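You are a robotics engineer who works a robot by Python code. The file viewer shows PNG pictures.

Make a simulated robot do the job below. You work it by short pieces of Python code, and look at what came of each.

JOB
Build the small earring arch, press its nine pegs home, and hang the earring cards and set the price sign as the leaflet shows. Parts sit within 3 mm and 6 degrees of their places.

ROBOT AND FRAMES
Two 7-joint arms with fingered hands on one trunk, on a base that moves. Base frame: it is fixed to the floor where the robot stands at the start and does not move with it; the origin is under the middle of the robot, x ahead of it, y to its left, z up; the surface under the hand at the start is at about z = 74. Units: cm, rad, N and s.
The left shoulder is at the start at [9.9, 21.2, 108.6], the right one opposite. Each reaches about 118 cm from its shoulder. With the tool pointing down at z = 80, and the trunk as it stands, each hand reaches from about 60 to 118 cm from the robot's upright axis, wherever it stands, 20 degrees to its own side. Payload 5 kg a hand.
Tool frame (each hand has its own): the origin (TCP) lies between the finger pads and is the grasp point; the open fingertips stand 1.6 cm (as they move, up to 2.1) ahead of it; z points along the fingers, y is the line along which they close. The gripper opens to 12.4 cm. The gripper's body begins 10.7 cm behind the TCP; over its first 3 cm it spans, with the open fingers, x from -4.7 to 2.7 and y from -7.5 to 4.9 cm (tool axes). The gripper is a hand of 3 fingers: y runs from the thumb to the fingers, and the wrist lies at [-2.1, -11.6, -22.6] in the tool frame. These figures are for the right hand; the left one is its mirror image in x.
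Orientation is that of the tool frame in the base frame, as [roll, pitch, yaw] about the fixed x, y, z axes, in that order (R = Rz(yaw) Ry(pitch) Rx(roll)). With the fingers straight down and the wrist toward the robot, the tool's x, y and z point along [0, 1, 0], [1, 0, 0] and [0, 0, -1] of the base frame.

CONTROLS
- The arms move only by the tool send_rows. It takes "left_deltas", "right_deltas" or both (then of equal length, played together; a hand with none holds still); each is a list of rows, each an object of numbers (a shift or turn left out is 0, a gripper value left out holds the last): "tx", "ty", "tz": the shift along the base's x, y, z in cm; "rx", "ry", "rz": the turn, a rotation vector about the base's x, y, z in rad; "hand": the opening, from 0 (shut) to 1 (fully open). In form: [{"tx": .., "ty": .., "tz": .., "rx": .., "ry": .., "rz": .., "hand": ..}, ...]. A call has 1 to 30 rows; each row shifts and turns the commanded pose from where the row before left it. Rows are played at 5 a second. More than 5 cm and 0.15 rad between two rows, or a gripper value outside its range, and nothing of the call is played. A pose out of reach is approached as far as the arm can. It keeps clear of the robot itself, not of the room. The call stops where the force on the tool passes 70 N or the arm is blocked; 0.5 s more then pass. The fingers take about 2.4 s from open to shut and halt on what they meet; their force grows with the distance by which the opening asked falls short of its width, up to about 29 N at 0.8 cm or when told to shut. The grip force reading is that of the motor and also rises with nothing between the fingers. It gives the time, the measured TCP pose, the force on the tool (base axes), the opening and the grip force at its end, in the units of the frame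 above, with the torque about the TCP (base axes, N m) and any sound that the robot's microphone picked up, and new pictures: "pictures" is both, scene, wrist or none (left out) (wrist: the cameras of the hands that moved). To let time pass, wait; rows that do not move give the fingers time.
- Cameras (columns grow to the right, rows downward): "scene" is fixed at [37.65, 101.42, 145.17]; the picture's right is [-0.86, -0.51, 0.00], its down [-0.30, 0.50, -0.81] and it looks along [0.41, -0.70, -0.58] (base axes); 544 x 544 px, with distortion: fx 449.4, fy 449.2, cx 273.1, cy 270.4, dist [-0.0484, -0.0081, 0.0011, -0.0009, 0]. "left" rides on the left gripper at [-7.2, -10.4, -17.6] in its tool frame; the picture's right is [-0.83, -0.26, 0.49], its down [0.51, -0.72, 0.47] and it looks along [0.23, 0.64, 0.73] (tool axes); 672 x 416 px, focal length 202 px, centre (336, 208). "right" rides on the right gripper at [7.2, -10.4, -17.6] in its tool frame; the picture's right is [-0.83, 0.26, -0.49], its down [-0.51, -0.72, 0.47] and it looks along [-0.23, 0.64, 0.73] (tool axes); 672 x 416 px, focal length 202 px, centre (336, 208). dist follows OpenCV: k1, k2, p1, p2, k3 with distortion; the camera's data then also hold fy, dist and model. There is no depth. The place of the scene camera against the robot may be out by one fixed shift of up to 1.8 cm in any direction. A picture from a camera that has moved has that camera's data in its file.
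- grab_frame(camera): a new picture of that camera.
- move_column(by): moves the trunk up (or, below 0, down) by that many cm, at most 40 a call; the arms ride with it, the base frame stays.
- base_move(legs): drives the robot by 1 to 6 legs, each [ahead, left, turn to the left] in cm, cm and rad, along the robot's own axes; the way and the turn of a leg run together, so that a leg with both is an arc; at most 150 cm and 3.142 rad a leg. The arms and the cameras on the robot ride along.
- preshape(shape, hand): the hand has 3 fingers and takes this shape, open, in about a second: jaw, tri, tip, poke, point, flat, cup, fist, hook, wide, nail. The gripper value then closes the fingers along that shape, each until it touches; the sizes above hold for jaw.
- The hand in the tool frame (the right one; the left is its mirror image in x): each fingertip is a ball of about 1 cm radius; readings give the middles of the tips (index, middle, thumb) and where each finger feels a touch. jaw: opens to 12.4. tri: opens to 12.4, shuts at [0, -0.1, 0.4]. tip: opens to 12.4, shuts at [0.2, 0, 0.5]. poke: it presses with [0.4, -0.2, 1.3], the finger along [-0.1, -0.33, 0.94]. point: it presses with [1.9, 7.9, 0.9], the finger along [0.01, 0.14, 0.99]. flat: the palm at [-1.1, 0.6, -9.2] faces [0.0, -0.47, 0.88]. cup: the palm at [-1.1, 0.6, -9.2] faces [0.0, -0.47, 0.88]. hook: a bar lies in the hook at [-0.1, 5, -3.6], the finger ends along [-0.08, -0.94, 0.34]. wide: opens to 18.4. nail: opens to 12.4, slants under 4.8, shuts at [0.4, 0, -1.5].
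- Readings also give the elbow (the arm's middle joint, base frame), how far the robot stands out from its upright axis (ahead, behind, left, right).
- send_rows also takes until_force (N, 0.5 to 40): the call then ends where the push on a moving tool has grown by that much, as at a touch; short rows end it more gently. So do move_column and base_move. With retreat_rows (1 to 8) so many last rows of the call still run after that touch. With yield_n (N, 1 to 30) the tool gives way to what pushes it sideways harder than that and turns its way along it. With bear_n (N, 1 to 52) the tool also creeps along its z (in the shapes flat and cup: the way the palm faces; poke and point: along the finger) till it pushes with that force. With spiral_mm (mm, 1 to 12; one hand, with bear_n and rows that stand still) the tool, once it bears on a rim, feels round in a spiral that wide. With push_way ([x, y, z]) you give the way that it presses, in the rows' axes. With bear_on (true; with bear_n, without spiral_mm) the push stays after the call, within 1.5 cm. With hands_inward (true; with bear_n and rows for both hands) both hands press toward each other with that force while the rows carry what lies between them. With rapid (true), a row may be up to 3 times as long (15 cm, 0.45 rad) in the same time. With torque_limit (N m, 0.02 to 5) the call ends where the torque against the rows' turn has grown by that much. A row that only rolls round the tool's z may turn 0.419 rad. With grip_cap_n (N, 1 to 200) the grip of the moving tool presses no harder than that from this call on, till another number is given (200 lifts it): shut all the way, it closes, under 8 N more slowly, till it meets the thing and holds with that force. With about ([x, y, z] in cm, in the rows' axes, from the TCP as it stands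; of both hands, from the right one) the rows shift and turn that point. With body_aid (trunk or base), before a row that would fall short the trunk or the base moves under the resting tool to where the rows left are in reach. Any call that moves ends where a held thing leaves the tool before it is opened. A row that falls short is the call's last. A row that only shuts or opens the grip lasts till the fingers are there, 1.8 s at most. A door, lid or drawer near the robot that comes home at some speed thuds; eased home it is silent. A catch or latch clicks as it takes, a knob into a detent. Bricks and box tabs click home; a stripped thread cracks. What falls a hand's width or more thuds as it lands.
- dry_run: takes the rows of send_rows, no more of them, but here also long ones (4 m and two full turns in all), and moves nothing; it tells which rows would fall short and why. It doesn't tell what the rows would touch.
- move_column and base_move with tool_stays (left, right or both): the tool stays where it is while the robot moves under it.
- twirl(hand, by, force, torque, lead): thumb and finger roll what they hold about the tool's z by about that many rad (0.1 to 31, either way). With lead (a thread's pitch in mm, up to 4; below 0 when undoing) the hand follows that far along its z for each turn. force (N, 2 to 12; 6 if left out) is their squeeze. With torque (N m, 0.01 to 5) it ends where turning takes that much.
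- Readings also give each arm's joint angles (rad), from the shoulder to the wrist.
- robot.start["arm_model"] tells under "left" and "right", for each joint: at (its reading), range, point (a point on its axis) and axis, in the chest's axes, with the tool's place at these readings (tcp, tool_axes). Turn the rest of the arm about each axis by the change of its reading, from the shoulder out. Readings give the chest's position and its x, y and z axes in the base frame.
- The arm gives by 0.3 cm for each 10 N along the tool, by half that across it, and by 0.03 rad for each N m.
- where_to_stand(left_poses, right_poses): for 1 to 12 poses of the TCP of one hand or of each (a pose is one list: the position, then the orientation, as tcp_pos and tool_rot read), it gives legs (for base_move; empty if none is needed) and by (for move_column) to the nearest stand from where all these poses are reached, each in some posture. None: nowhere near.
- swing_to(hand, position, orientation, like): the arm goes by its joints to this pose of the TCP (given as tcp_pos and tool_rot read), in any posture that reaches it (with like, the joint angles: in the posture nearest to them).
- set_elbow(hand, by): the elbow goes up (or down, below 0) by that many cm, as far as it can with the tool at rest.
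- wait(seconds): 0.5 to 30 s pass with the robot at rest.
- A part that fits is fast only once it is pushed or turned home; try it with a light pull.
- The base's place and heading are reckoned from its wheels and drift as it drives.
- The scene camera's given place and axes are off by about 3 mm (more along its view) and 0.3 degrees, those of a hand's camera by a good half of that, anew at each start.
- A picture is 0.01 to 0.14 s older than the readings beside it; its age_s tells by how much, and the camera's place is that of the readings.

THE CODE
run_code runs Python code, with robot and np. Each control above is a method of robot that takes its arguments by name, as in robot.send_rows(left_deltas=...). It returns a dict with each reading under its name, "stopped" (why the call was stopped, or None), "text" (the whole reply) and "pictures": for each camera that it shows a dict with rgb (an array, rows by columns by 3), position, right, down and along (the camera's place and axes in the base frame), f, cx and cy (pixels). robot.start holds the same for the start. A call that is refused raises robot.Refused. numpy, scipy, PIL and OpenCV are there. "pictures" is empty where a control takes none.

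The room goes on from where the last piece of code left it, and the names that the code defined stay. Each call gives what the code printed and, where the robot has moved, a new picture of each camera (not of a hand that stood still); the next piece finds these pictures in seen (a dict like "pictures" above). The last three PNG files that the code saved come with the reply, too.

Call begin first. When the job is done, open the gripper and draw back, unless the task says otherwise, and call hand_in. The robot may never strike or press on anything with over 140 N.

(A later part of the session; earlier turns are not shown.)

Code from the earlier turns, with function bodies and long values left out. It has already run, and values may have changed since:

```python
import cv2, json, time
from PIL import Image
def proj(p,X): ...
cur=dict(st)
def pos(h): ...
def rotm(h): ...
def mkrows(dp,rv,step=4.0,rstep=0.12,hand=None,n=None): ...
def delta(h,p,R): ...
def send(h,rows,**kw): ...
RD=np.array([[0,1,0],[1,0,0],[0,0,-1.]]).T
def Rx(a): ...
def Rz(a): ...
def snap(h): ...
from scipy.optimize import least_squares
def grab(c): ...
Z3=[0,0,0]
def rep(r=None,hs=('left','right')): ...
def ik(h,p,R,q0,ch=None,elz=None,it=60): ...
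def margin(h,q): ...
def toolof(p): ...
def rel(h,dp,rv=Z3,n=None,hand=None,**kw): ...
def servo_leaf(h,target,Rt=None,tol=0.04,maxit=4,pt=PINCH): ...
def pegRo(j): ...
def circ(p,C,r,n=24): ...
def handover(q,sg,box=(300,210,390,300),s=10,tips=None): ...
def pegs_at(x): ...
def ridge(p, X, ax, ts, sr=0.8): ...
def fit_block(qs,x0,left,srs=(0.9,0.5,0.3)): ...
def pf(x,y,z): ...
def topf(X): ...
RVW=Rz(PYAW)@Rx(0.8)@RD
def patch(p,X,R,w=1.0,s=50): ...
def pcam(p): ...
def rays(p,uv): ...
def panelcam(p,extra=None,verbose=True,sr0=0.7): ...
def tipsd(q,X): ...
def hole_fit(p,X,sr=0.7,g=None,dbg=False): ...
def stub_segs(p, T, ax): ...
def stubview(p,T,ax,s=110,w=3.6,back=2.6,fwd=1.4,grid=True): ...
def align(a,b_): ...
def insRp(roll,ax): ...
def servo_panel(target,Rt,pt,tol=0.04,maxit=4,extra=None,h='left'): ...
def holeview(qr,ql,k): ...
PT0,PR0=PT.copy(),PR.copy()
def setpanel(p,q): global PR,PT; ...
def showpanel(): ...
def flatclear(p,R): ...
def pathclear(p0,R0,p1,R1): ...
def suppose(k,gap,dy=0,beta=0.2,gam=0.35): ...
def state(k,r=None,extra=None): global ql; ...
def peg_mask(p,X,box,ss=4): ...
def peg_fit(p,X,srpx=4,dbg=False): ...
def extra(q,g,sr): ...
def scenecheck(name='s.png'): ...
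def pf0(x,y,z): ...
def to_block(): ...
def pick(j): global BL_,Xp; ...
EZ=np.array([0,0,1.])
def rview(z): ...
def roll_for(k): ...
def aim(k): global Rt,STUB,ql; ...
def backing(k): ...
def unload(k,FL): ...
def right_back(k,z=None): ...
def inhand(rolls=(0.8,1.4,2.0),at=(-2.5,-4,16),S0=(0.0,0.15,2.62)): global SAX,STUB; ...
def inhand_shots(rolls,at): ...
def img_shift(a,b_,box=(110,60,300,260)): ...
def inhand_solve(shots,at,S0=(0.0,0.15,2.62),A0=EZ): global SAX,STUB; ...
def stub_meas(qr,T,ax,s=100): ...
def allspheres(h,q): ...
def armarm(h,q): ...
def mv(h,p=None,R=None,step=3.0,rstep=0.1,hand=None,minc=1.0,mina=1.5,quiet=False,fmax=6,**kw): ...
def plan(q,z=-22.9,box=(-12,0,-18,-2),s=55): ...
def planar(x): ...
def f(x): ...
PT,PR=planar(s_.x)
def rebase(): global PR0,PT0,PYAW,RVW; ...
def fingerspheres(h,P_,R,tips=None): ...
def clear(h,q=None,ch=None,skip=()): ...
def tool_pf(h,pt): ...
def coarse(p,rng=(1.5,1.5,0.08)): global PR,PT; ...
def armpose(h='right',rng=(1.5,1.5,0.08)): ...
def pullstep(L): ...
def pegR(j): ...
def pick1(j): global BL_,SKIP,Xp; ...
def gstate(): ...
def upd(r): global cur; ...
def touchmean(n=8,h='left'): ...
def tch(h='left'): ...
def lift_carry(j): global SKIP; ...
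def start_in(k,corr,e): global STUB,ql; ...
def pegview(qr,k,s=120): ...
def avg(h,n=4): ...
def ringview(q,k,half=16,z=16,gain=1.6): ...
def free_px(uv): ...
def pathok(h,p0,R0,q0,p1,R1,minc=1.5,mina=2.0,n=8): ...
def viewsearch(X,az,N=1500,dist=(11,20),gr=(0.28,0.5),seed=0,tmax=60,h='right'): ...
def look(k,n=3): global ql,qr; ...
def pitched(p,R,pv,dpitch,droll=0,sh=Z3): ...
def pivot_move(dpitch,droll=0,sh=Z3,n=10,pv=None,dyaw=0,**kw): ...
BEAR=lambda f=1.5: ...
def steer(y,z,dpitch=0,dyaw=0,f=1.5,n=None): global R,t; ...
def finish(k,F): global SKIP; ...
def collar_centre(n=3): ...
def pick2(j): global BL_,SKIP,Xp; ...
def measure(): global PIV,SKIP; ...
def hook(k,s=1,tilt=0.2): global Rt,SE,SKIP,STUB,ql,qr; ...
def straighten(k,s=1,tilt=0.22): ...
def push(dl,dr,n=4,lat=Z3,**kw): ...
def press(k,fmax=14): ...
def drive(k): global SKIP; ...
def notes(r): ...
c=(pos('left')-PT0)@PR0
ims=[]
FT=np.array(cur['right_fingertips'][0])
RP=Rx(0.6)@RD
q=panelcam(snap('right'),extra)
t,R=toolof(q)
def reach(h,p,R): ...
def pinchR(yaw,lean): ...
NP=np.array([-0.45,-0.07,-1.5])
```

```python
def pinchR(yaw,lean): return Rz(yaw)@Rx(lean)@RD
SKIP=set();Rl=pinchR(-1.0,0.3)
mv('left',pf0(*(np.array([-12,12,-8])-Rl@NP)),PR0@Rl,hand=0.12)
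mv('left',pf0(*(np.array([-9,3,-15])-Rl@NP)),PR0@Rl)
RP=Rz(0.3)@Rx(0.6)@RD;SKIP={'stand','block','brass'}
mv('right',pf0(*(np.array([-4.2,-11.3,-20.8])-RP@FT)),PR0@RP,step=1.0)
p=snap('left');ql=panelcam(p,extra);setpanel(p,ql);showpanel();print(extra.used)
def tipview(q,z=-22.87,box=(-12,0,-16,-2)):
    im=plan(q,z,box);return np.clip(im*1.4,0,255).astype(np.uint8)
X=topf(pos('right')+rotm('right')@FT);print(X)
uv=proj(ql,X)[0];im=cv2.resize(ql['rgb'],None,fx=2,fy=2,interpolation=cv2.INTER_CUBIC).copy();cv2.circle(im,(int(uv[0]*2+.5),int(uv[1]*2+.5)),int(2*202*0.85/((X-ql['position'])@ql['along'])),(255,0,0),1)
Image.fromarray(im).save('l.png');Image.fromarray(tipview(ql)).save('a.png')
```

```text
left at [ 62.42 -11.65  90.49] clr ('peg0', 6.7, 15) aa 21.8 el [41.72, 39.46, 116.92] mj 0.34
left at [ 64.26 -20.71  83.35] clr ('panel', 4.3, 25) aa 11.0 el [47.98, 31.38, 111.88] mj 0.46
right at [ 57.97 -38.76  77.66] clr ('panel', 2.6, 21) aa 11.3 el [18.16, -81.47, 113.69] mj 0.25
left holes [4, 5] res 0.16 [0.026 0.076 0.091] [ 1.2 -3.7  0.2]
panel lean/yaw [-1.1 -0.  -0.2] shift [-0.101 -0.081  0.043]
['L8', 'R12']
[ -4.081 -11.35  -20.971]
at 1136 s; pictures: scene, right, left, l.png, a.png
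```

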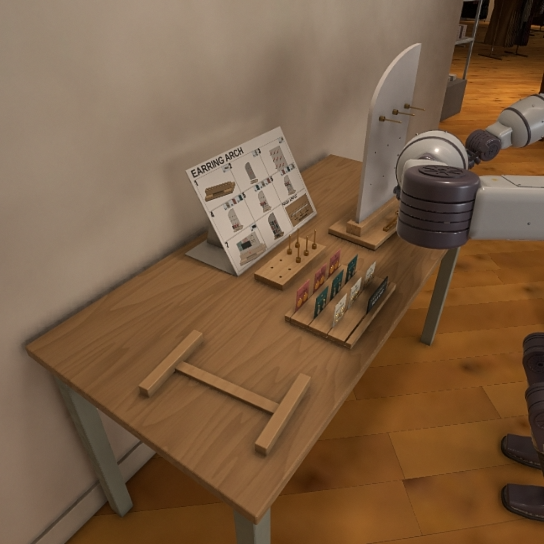

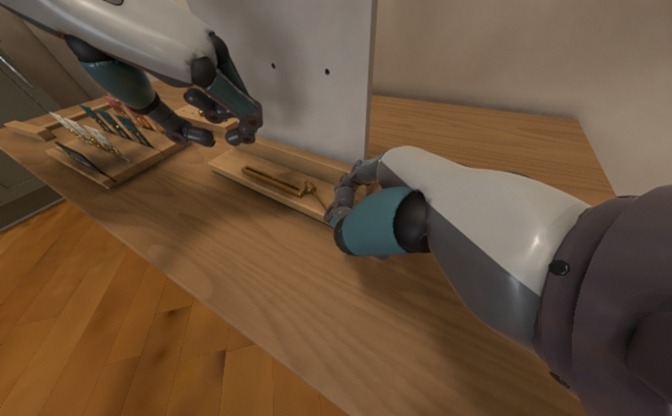

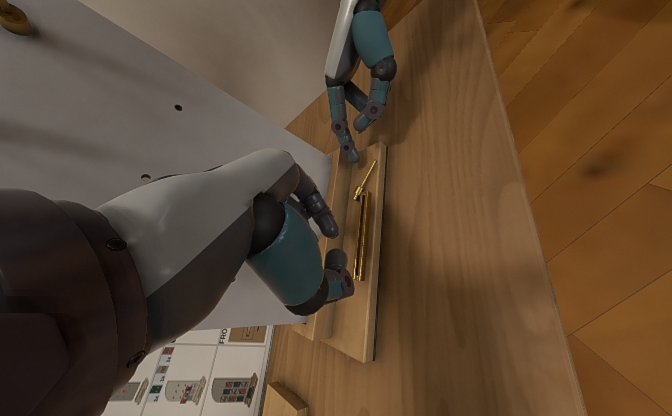

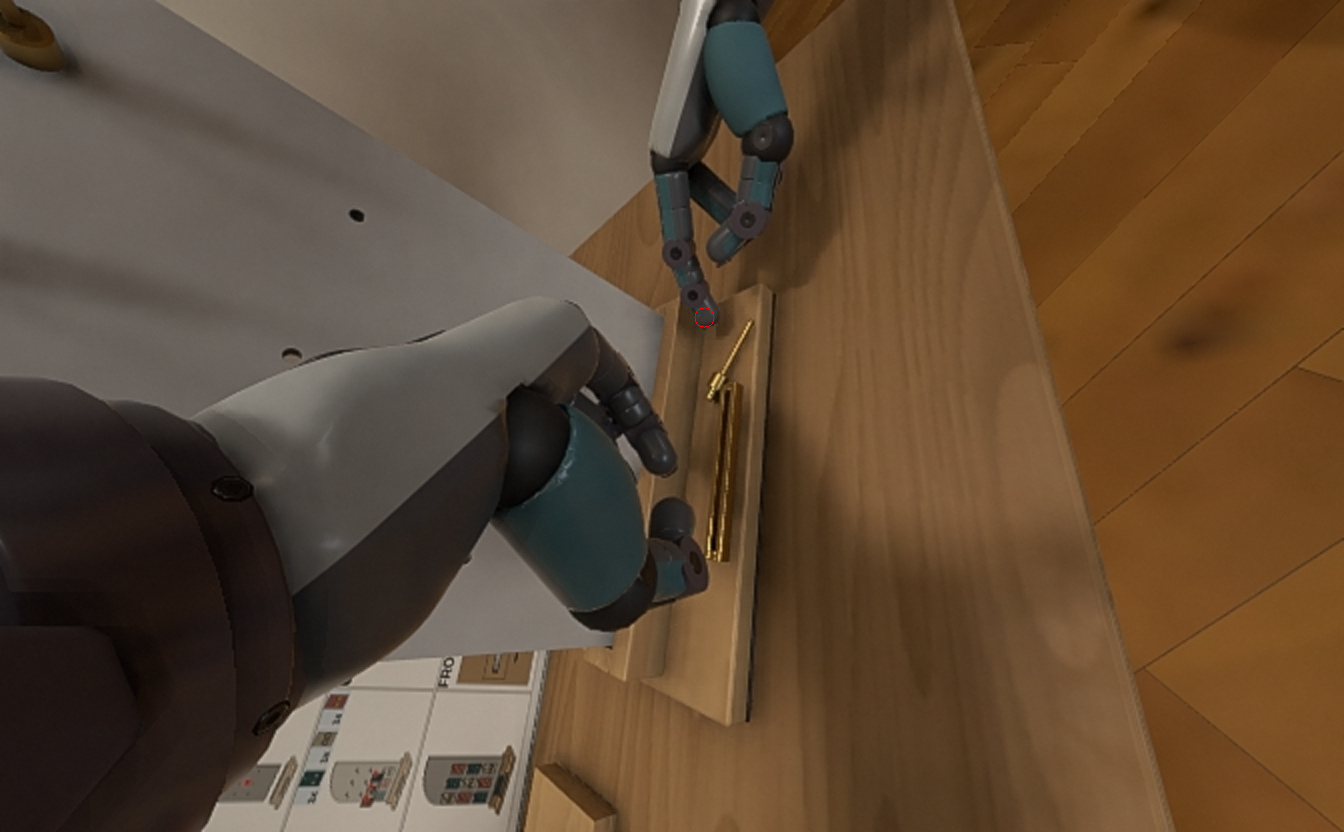

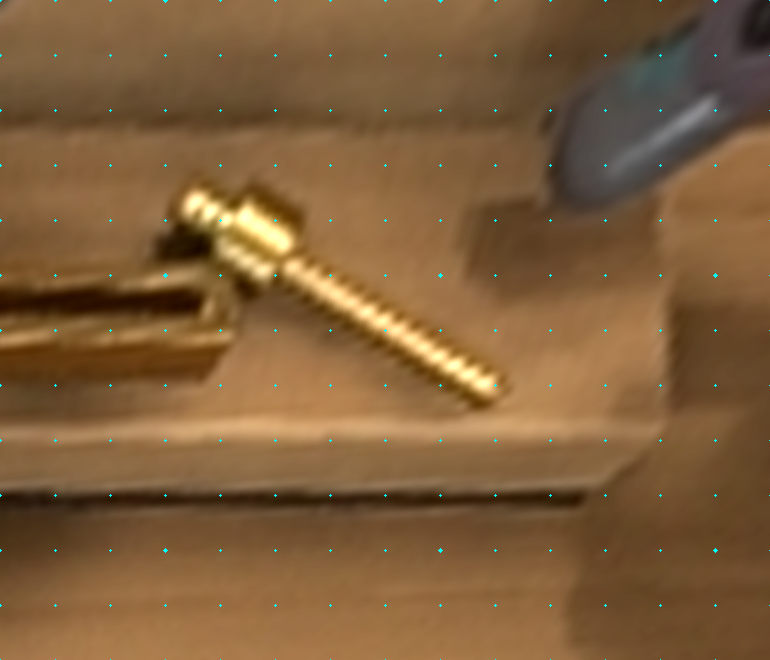

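```python
def tipat(): return topf(pos('right')+rotm('right')@FT)
r=rel('right',PR@(np.array([-4.7,-11.0,-21.9])-tipat()),n=5,until_force=2)
r=send('right',mkrows([0,0,-1.0],Z3,n=12),until_force=1.5);print(tipat(),cur['right_touch'])
r=rel('right',[0,0,0.15],n=2);z0=tipat()[2]
r=send('right',mkrows(PR@(np.array([-6.3,-10.3,z0])-tipat()),Z3,n=16),until_force=2);print(tipat(),cur['right_touch'])
ql=panelcam(snap('left'),extra);Image.fromarray(tipview(ql)).save('a.png')
```

```text
STOP stopped in row 11 (right hand): the force on the tool changed by as much as was asked; the commanded pose now lies on the row's line, as far along as the tool got
[ -4.645 -11.034 -22.527] [[1.47, 7.92, 0.66], None, None]
[ -6.194 -10.364 -22.418] None
left holes [4, 5] res 0.12 [-0.018  0.02  -0.016] [ 0.3 -1.  -0.6]
at 1145 s; pictures: scene, right, a.png
```

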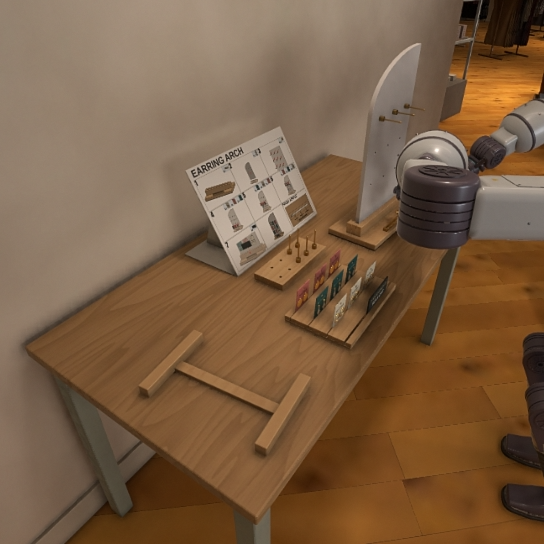

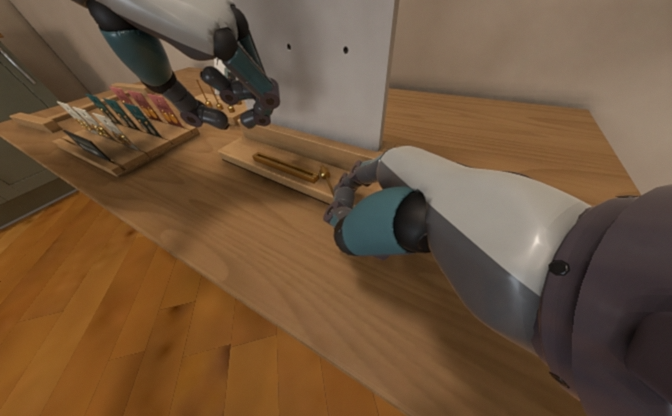

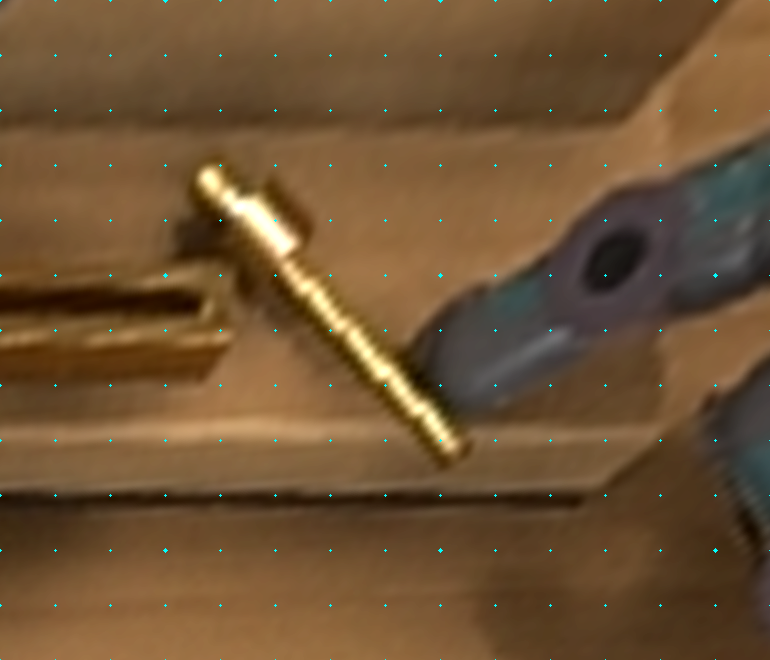

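```python
r=send('right',mkrows(PR@(np.array([-6.85,-9.65,z0])-tipat()),Z3,n=10),until_force=2);print(tipat(),cur['right_touch'])
r=rel('right',PR@np.array([0.4,-0.8,0.2]),n=5);r=rel('right',PR@np.array([0,-3,3]),n=4)
SKIP=set();mv('right',pf0(-6,-24,-15),PR0@Rx(0.7)@RD,quiet=True)
r=upd(robot.preshape(shape='flat',hand='right'))
mv('right',pf0(0,-20,-16),RVW)
qr=panelcam(snap('right'),extra);ql=panelcam(snap('left'),extra);print(extra.used)
Image.fromarray(np.hstack([tipview(ql),tipview(qr)])).save('a.png')
```

```text
[ -6.777  -9.626 -22.357] None
right at [ 68.45 -45.23  83.72] clr ('panel', 7.8, 35) aa 19.2 el [18.61, -81.58, 113.95] mj 0.43
right holes [3, 4, 5, 6, 7, 8] res 0.74 [-0.013 -0.125  0.019] [-4.9  0.9 -0.7]
left holes [4, 5] res 0.14 [-0.025  0.003 -0.038] [ 0.1 -1.7 -0.2]
['L8', 'R13']
at 1155 s; pictures: scene, right, a.png
```

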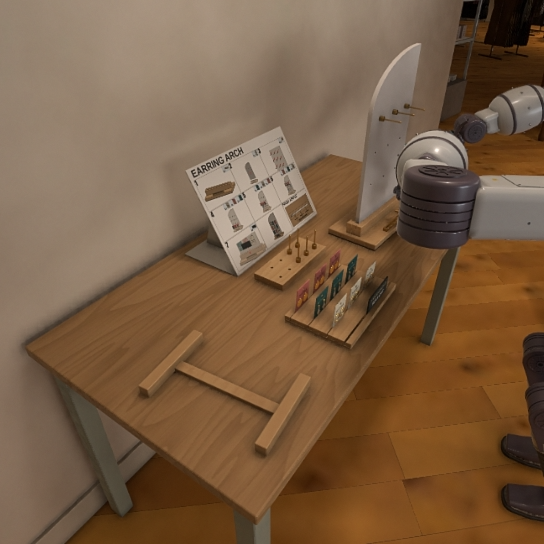

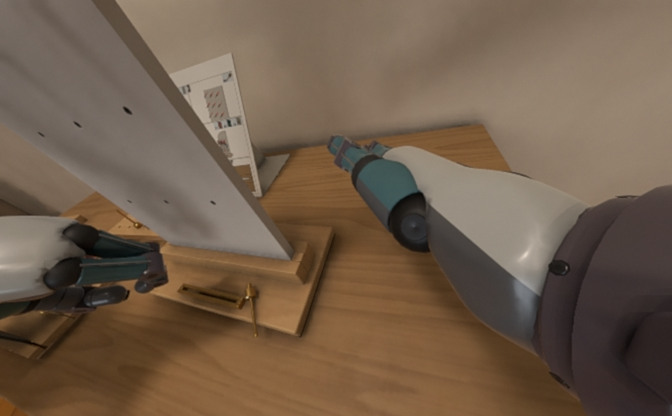

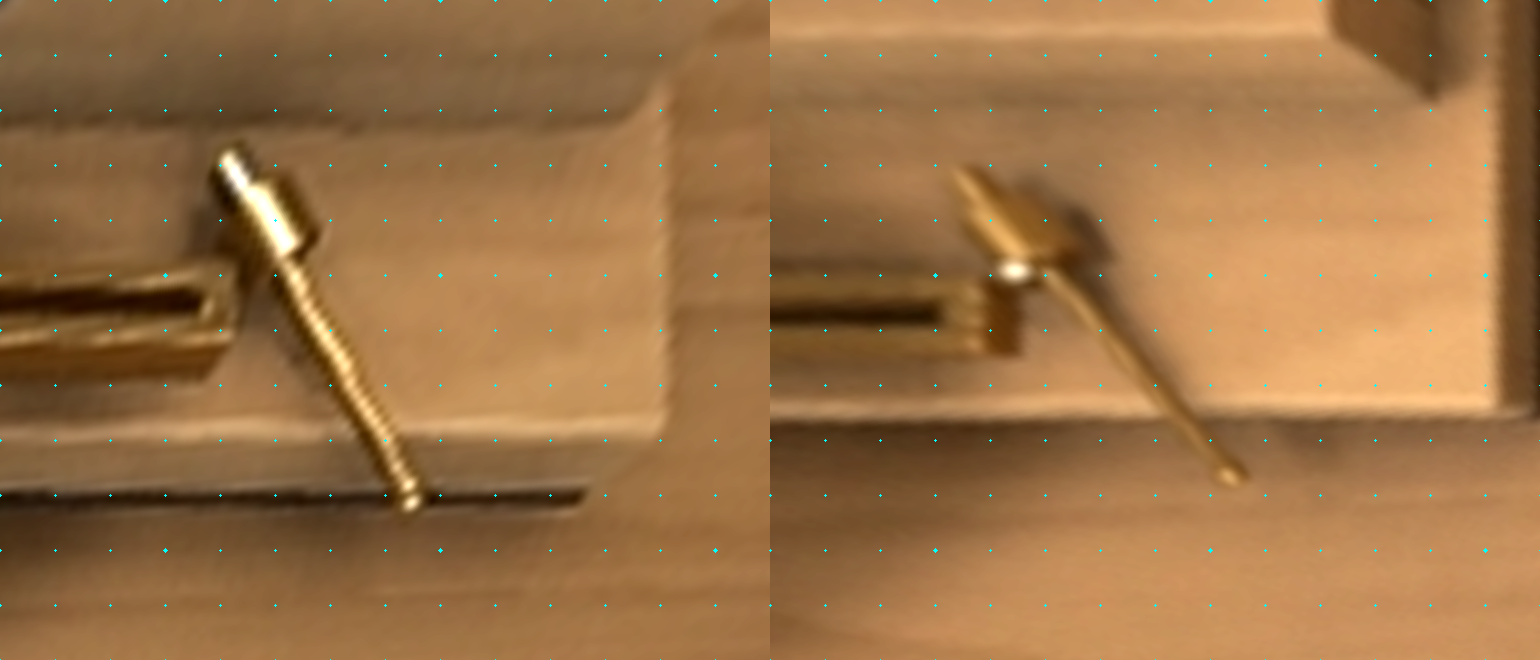

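```python
def plan2uv(q,px,py,z=-22.87,box=(-12,0,-16,-2),s=55): return proj(q,np.array([box[1]-py/s,box[3]-px/s,z]))[0]
def tri2(obs):
    f=lambda X:np.concatenate([proj(q,X)[0]-uv for q,uv in obs]);s_=least_squares(f,np.array([-6,-8,-22.]));return s_.x,s_.fun.round(2)
A_,ra=tri2([(ql,plan2uv(ql,226,152)),(qr,plan2uv(qr,960-770,170))]);B_,rb=tri2([(ql,plan2uv(ql,412,503)),(qr,plan2uv(qr,1233-770,478))])
print(A_,ra,B_,rb,np.linalg.norm(A_-B_))
ax_=(A_-B_)/np.linalg.norm(A_-B_);print(ax_,'yaw',np.arctan2(ax_[1],ax_[0])-np.pi/2)
G_=B_+ax_*2.5;print(G_)
Rl=pinchR(np.arctan2(ax_[1],ax_[0])-np.pi/2-0.04,0.2)
SKIP={'stand','brass'}
mv('left',pf(*(G_+[-1,0,6]-Rl@NP)),PR@Rl,hand=0.11)
mv('left',pf(*(G_+[0,0,3]-Rl@NP)),PR@Rl,step=1,minc=0.3)
qr=panelcam(snap('right'),extra);ql=panelcam(snap('left'),extra);print(extra.used,cur['left_fingertips'])
def zoomat(q,X,half=50,z=7,gain=1.4):
    uv=proj(q,X)[0].astype(int);pad=cv2.copyMakeBorder(q['rgb'],half,half,half,half,cv2.BORDER_CONSTANT)
    return np.clip(cv2.resize(pad[uv[1]:uv[1]+2*half,uv[0]:uv[0]+2*half],None,fx=z,fy=z,interpolation=cv2.INTER_CUBIC)*gain,0,255).astype(np.uint8)
Image.fromarray(np.hstack([zoomat(ql,G_+[0,0,2]),zoomat(qr,G_+[0,0,2])])).save('a.png')
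```

```text
[ -3.224  -5.857 -22.421] [ 0.05 -0.01 -0.01 -0.05] [ -8.653  -9.966 -23.531] [-0.18  0.08  0.04  0.15] 6.898270823406155
[0.787 0.596 0.161] yaw -0.9228838779692896
[ -6.685  -8.477 -23.129]
left at [ 63.19 -32.46  81.23] clr ('panel', 2.8, 25) aa 8.8 el [52.13, 20.49, 109.4] mj 0.6
left at [ 64.39 -32.63  78.27] clr ('panel', 1.4, 25) aa 8.3 el [51.84, 20.26, 107.63] mj 0.59
right holes [3, 4, 5, 6, 7, 8] res 0.58 [ 0.006 -0.123 -0.024] [-3.6  0.9  0.1]
left holes [] res None [0. 0. 0.] [0. 0. 0.]
[] [[-0.45, 1.76, -1.43], [1.31, -0.41, -5.68], [-0.26, -1.81, -1.62]]
at 1158 s; pictures: scene, left, a.png
```

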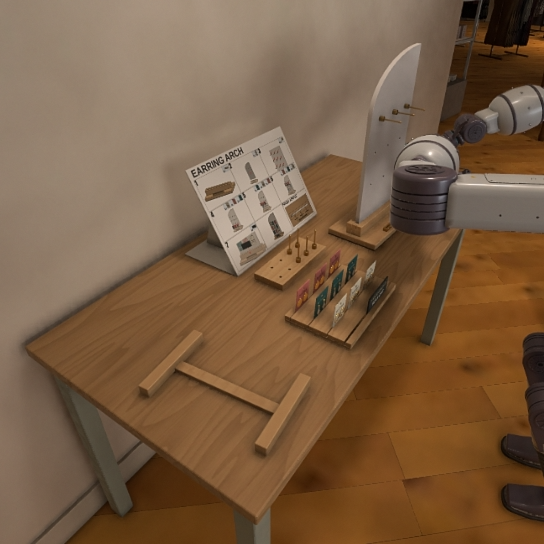

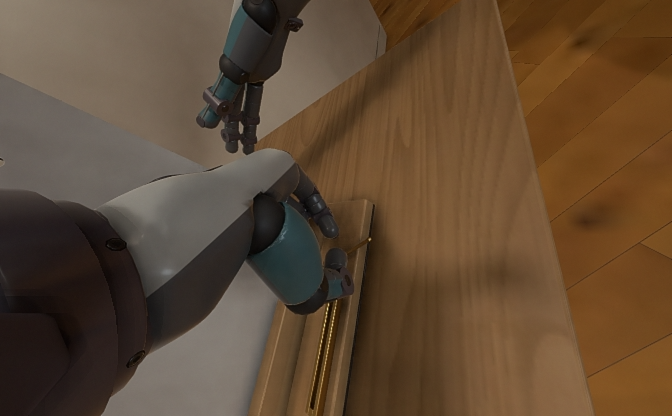

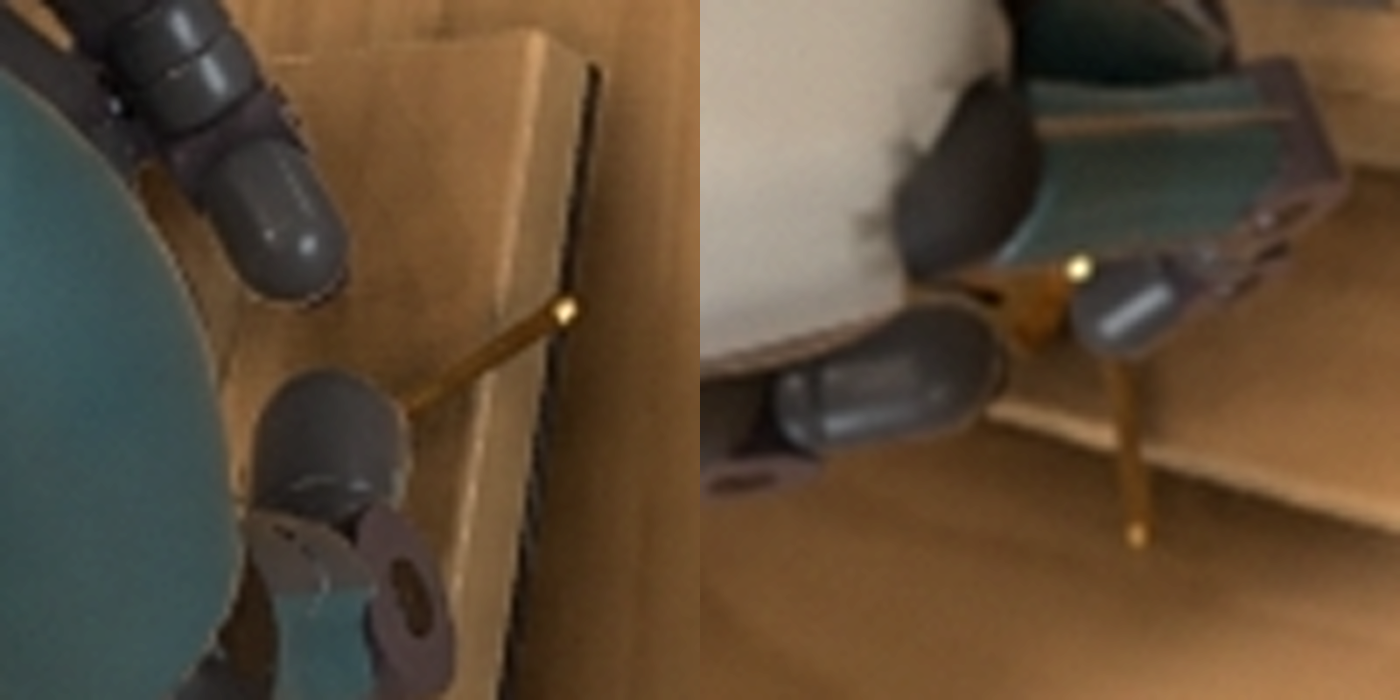

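```python
SKIP={'stand','brass','block'}
r=send('left',mkrows(PR@np.array([0,0,-1.9]),Z3,n=10),until_force=2);print(topf(pos('left')+rotm('left')@NP),tch())
qr=panelcam(snap('right'),extra,verbose=False);ql=pcam(snap('left'))
def marks(q,X,pts,half=40,z=9,gain=1.4):
    im=zoomat(q,X,half,z,gain).copy();o=proj(q,X)[0].astype(int)-half
    for P_,rad,col in pts:
        uv=(proj(q,P_)[0]-o+0.5)*z;cv2.circle(im,(int(uv[0]),int(uv[1])),max(2,int(rad*z*202/((P_-q['position'])@q['along']))),col,1)
    return im
t,R=toolof(ql);pts=[(t+R@np.array(f),0.85,(255,0,0)) for f in (cur['left_fingertips'][0],cur['left_fingertips'][2])]+[(B_+ax_*s,0,(0,255,255)) for s in np.arange(0,7,0.5)]
Image.fromarray(np.hstack([marks(ql,G_,pts),marks(qr,G_,pts)])).save('a.png')
```

```text
[ -6.654  -8.524 -22.018] None
at 1162 s; pictures: scene, left, a.png
```

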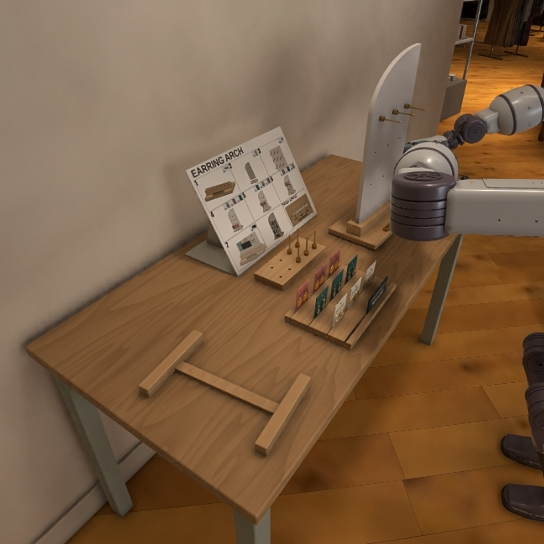

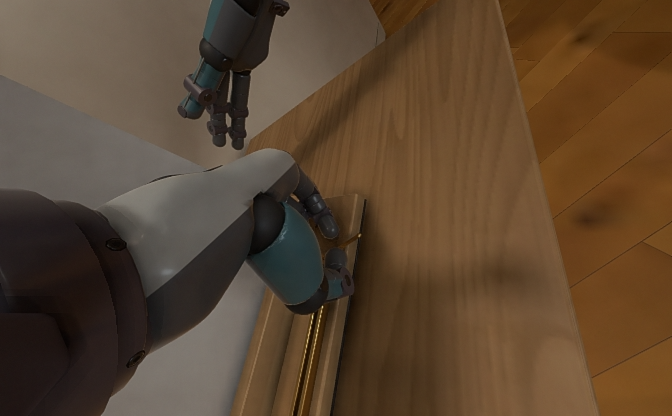

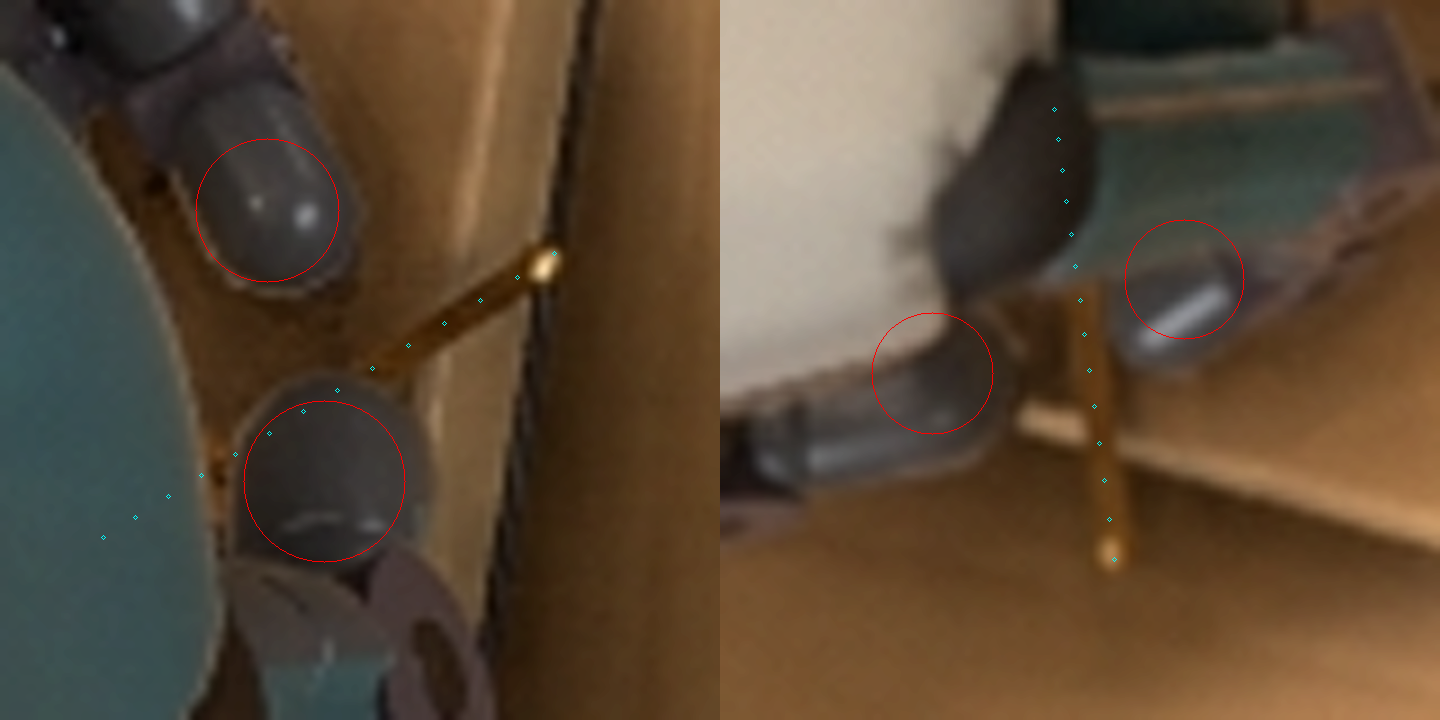

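```python
r=send('left',mkrows(PR@np.array([0,0,-0.9]),Z3,n=10),until_force=1.5);print(topf(pos('left')+rotm('left')@NP),tch())
r=send('left',[{},{},{}],bear_n=3);print(topf(pos('left')+rotm('left')@NP),tch(),cur['left_wrist_force'])
r=send('left',[dict(hand=0.0),{},{},{},{}],grip_cap_n=5,bear_n=3);rep(r,['left']);notes(r)
def both(X):
    global qr,ql
    qr=panelcam(snap('right'),extra,verbose=False);ql=pcam(snap('left'));return np.hstack([zoomat(ql,X,40,9),zoomat(qr,X,40,9)])
Image.fromarray(both(G_)).save('a.png')
```

```text
STOP stopped in row 6 (left hand): the force on the tool changed by as much as was asked; the commanded pose now lies on the row's line, as far along as the tool got
[ -6.599  -8.616 -22.368] [[-1.01, 1.13, -0.47], None, None]
[ -6.59   -8.614 -22.388] [[-0.97, 1.1, -0.48], None, None] [1.4, 1.1, 3.7]
left [ 64.29 -32.68  76.07] F [0.2, -1.6, 2.8] M [-0.03, 0.02, 0.01] op 0.02 g 4.8 touch [[-0.53, 0.09, -0.68], None, [-0.04, -0.4, -0.87]] tips [[-0.75, 0.84, -1.47], [1.27, -0.48, -6.76], [-0.26, -1.13, -1.62]]
at 1167 s; pictures: scene, left, a.png
```

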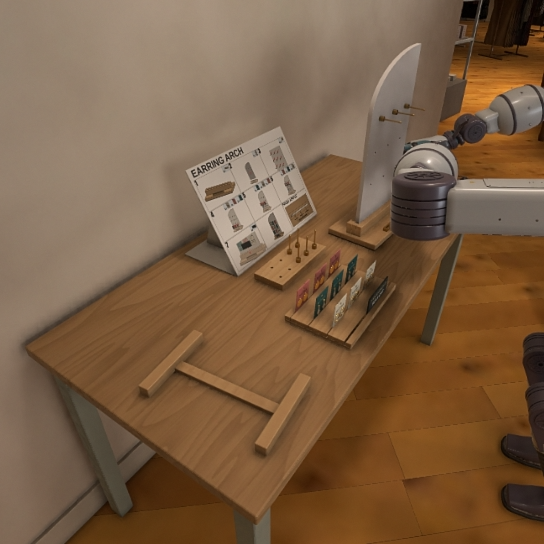

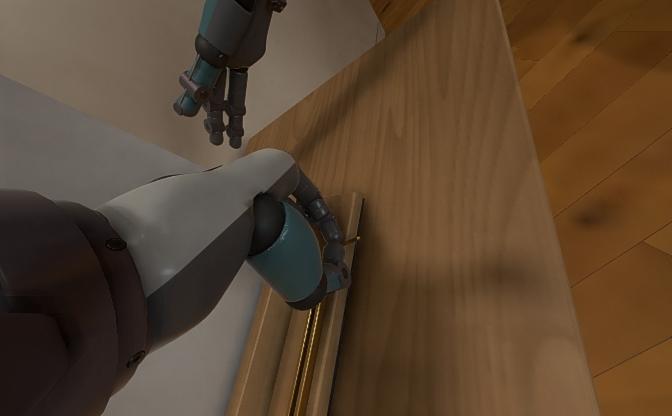

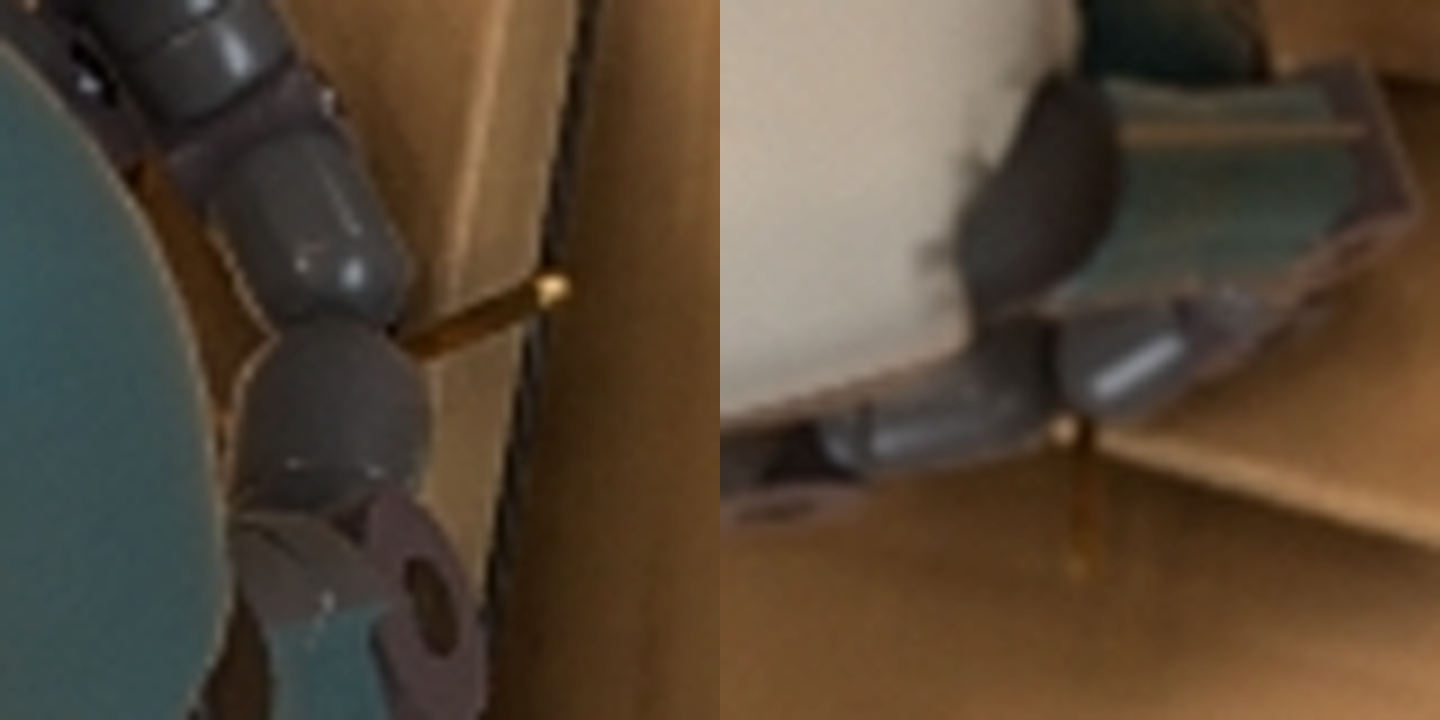

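```python
r=send('left',mkrows([0,0,0.9],Z3,n=4)+[{},{}]);rep(r,['left']);notes(r)
a=both(G_)
for i in range(2): r=upd(robot.wait(seconds=8));rep(r,['left']);notes(r)
Image.fromarray(np.vstack([a,both(G_)])).save('a.png')
```

```text
left [ 64.44 -32.58  76.74] F [-0.2, 0.8, -0.3] M [0.02, -0.01, -0.01] op 0.02 g 2.6 touch [[-0.12, 0.03, -0.77], None, [0.02, -0.28, -0.81]] tips [[-0.55, 0.76, -1.5], [1.25, -0.41, -6.52], [-0.26, -1.13, -1.62]]
left [ 64.44 -32.58  76.73] F [-0.4, 0.9, 0.5] M [-0.01, 0.03, 0.0] op 0.02 g 2.8 touch [[-0.16, -0.04, -0.81], None, [0.03, -0.29, -0.81]] tips [[-0.55, 0.76, -1.5], [1.25, -0.41, -6.52], [-0.26, -1.13, -1.62]]
left [ 64.44 -32.58  76.73] F [-0.4, 0.7, 0.3] M [-0.04, 0.04, 0.03] op 0.02 g 2.4 touch [[-0.13, 0.02, -0.86], None, [-0.12, -0.31, -0.84]] tips [[-0.73, 0.67, -1.41], [1.25, -0.41, -6.52], [-0.26, -1.13, -1.62]]
at 1186 s; pictures: scene, left, a.png
```

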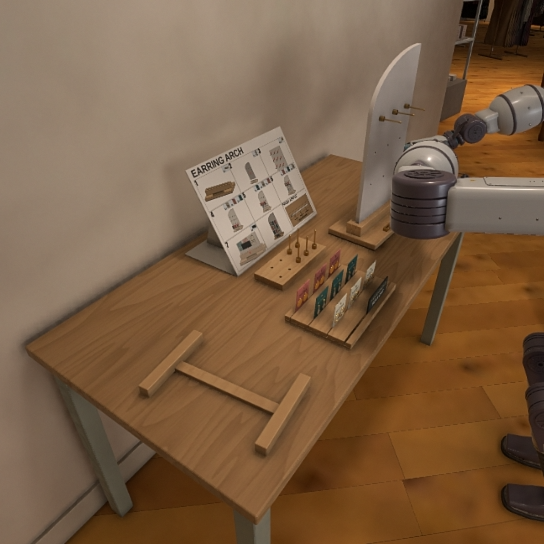

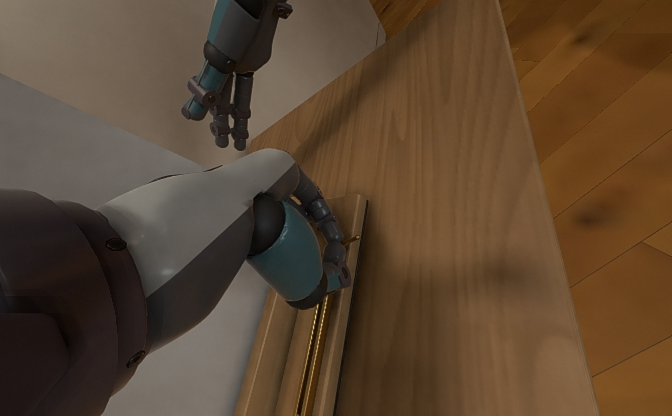

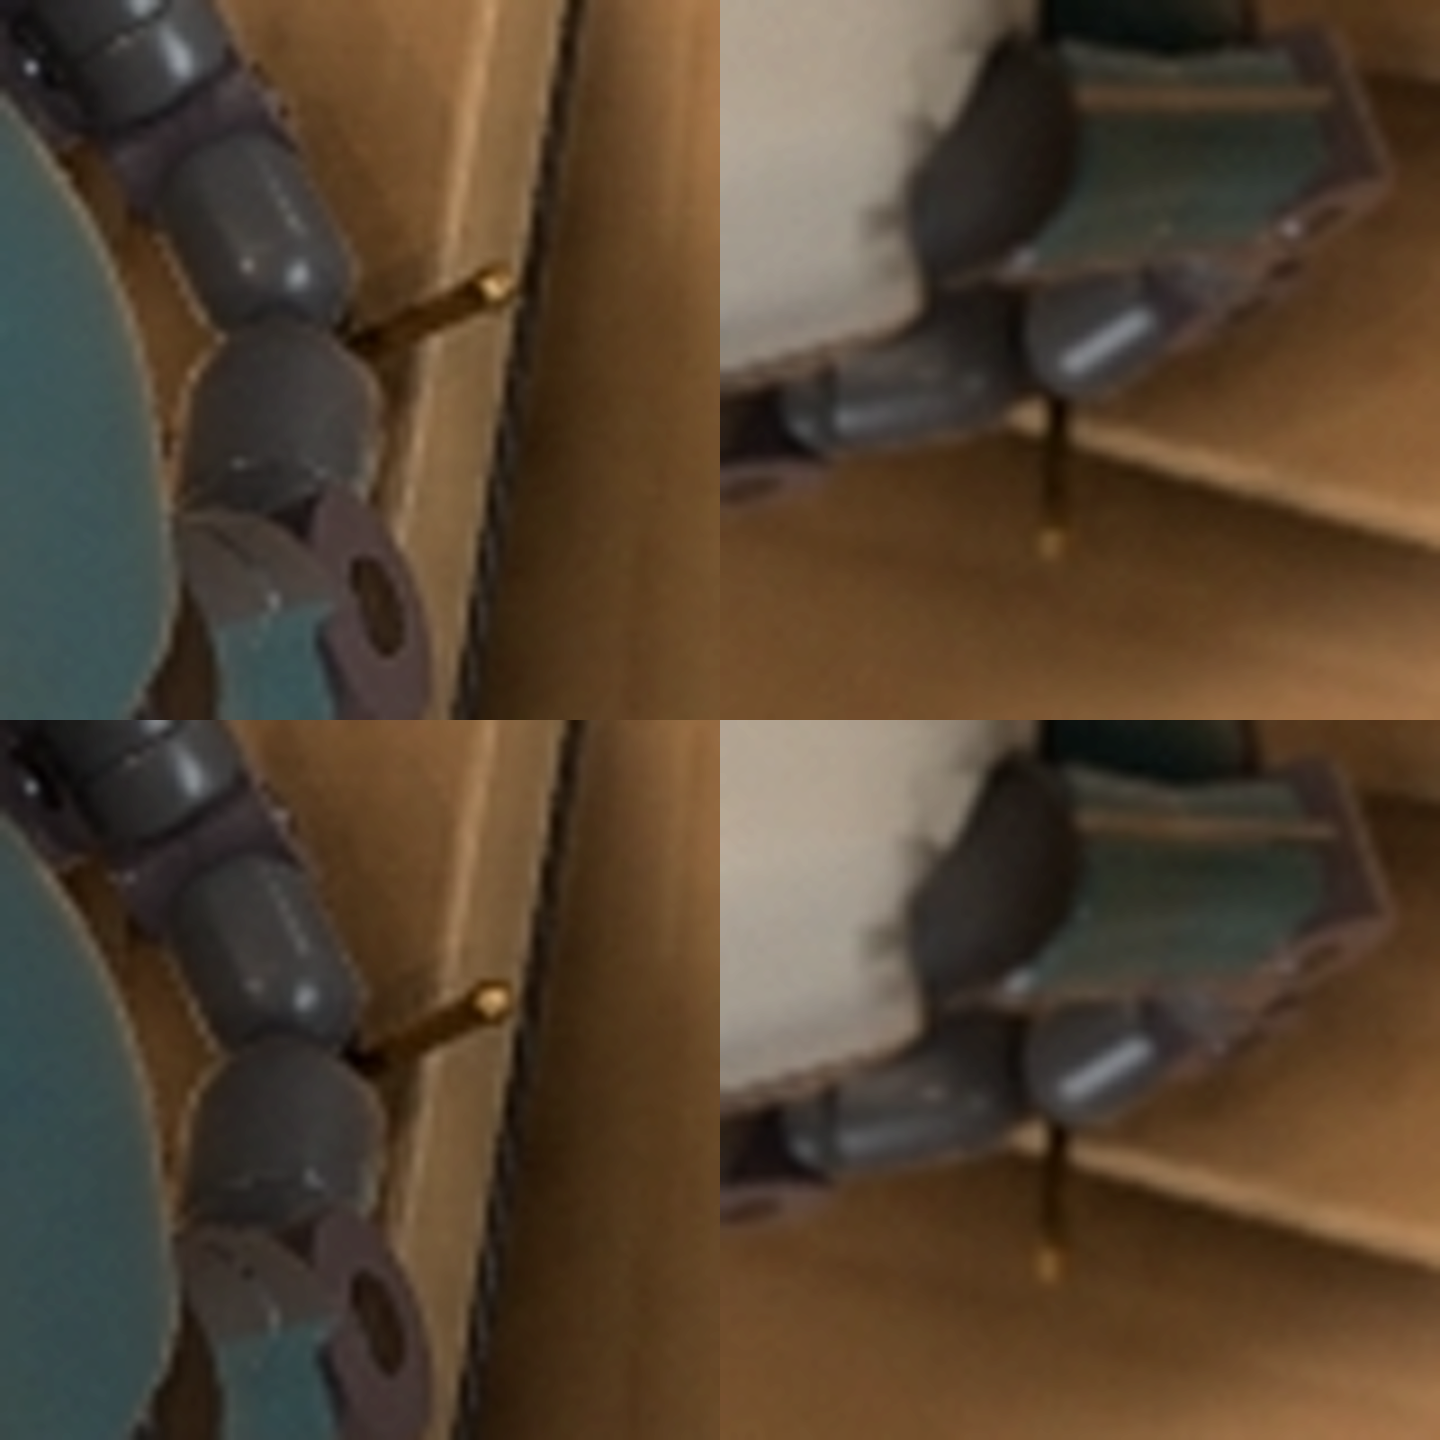

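```python
r=send('left',mkrows([0,0,1.6],Z3,n=4)+[{},{}]);rep(r,['left']);notes(r)
SKIP={'stand','brass','block'}
mv('right',pf0(-3,-21,-19),PR0@Rx(1.25)@RD)
a=both(G_+[0,0,2.5]);r=upd(robot.wait(seconds=10));rep(r,['left']);notes(r)
Image.fromarray(np.vstack([a,both(G_+[0,0,2.5])])).save('a.png')
```

```text
left [ 64.42 -32.65  78.33] F [-0.2, -0.1, -1.3] M [0.01, 0.01, 0.0] op 0.02 g 3.2 touch [[-0.15, -0.03, -0.92], None, [-0.06, -0.29, -0.87]] tips [[-0.73, 0.67, -1.41], [1.25, -0.41, -6.52], [-0.26, -1.13, -1.62]]
right at [ 65.4  -45.85  80.65] clr ('table', 5.0, 29) aa 10.5 el [22.51, -80.16, 116.73] mj 0.54
left [ 64.43 -32.69  78.33] F [0.1, -0.2, -0.4] M [0.02, 0.03, 0.0] op 0.02 g 2.6 touch [[-0.23, 0.02, -0.95], None, [0.05, -0.38, -0.95]] tips [[-0.73, 0.67, -1.41], [1.25, -0.41, -6.52], [-0.26, -1.13, -1.62]]
at 1204 s; pictures: scene, right, left, a.png
```

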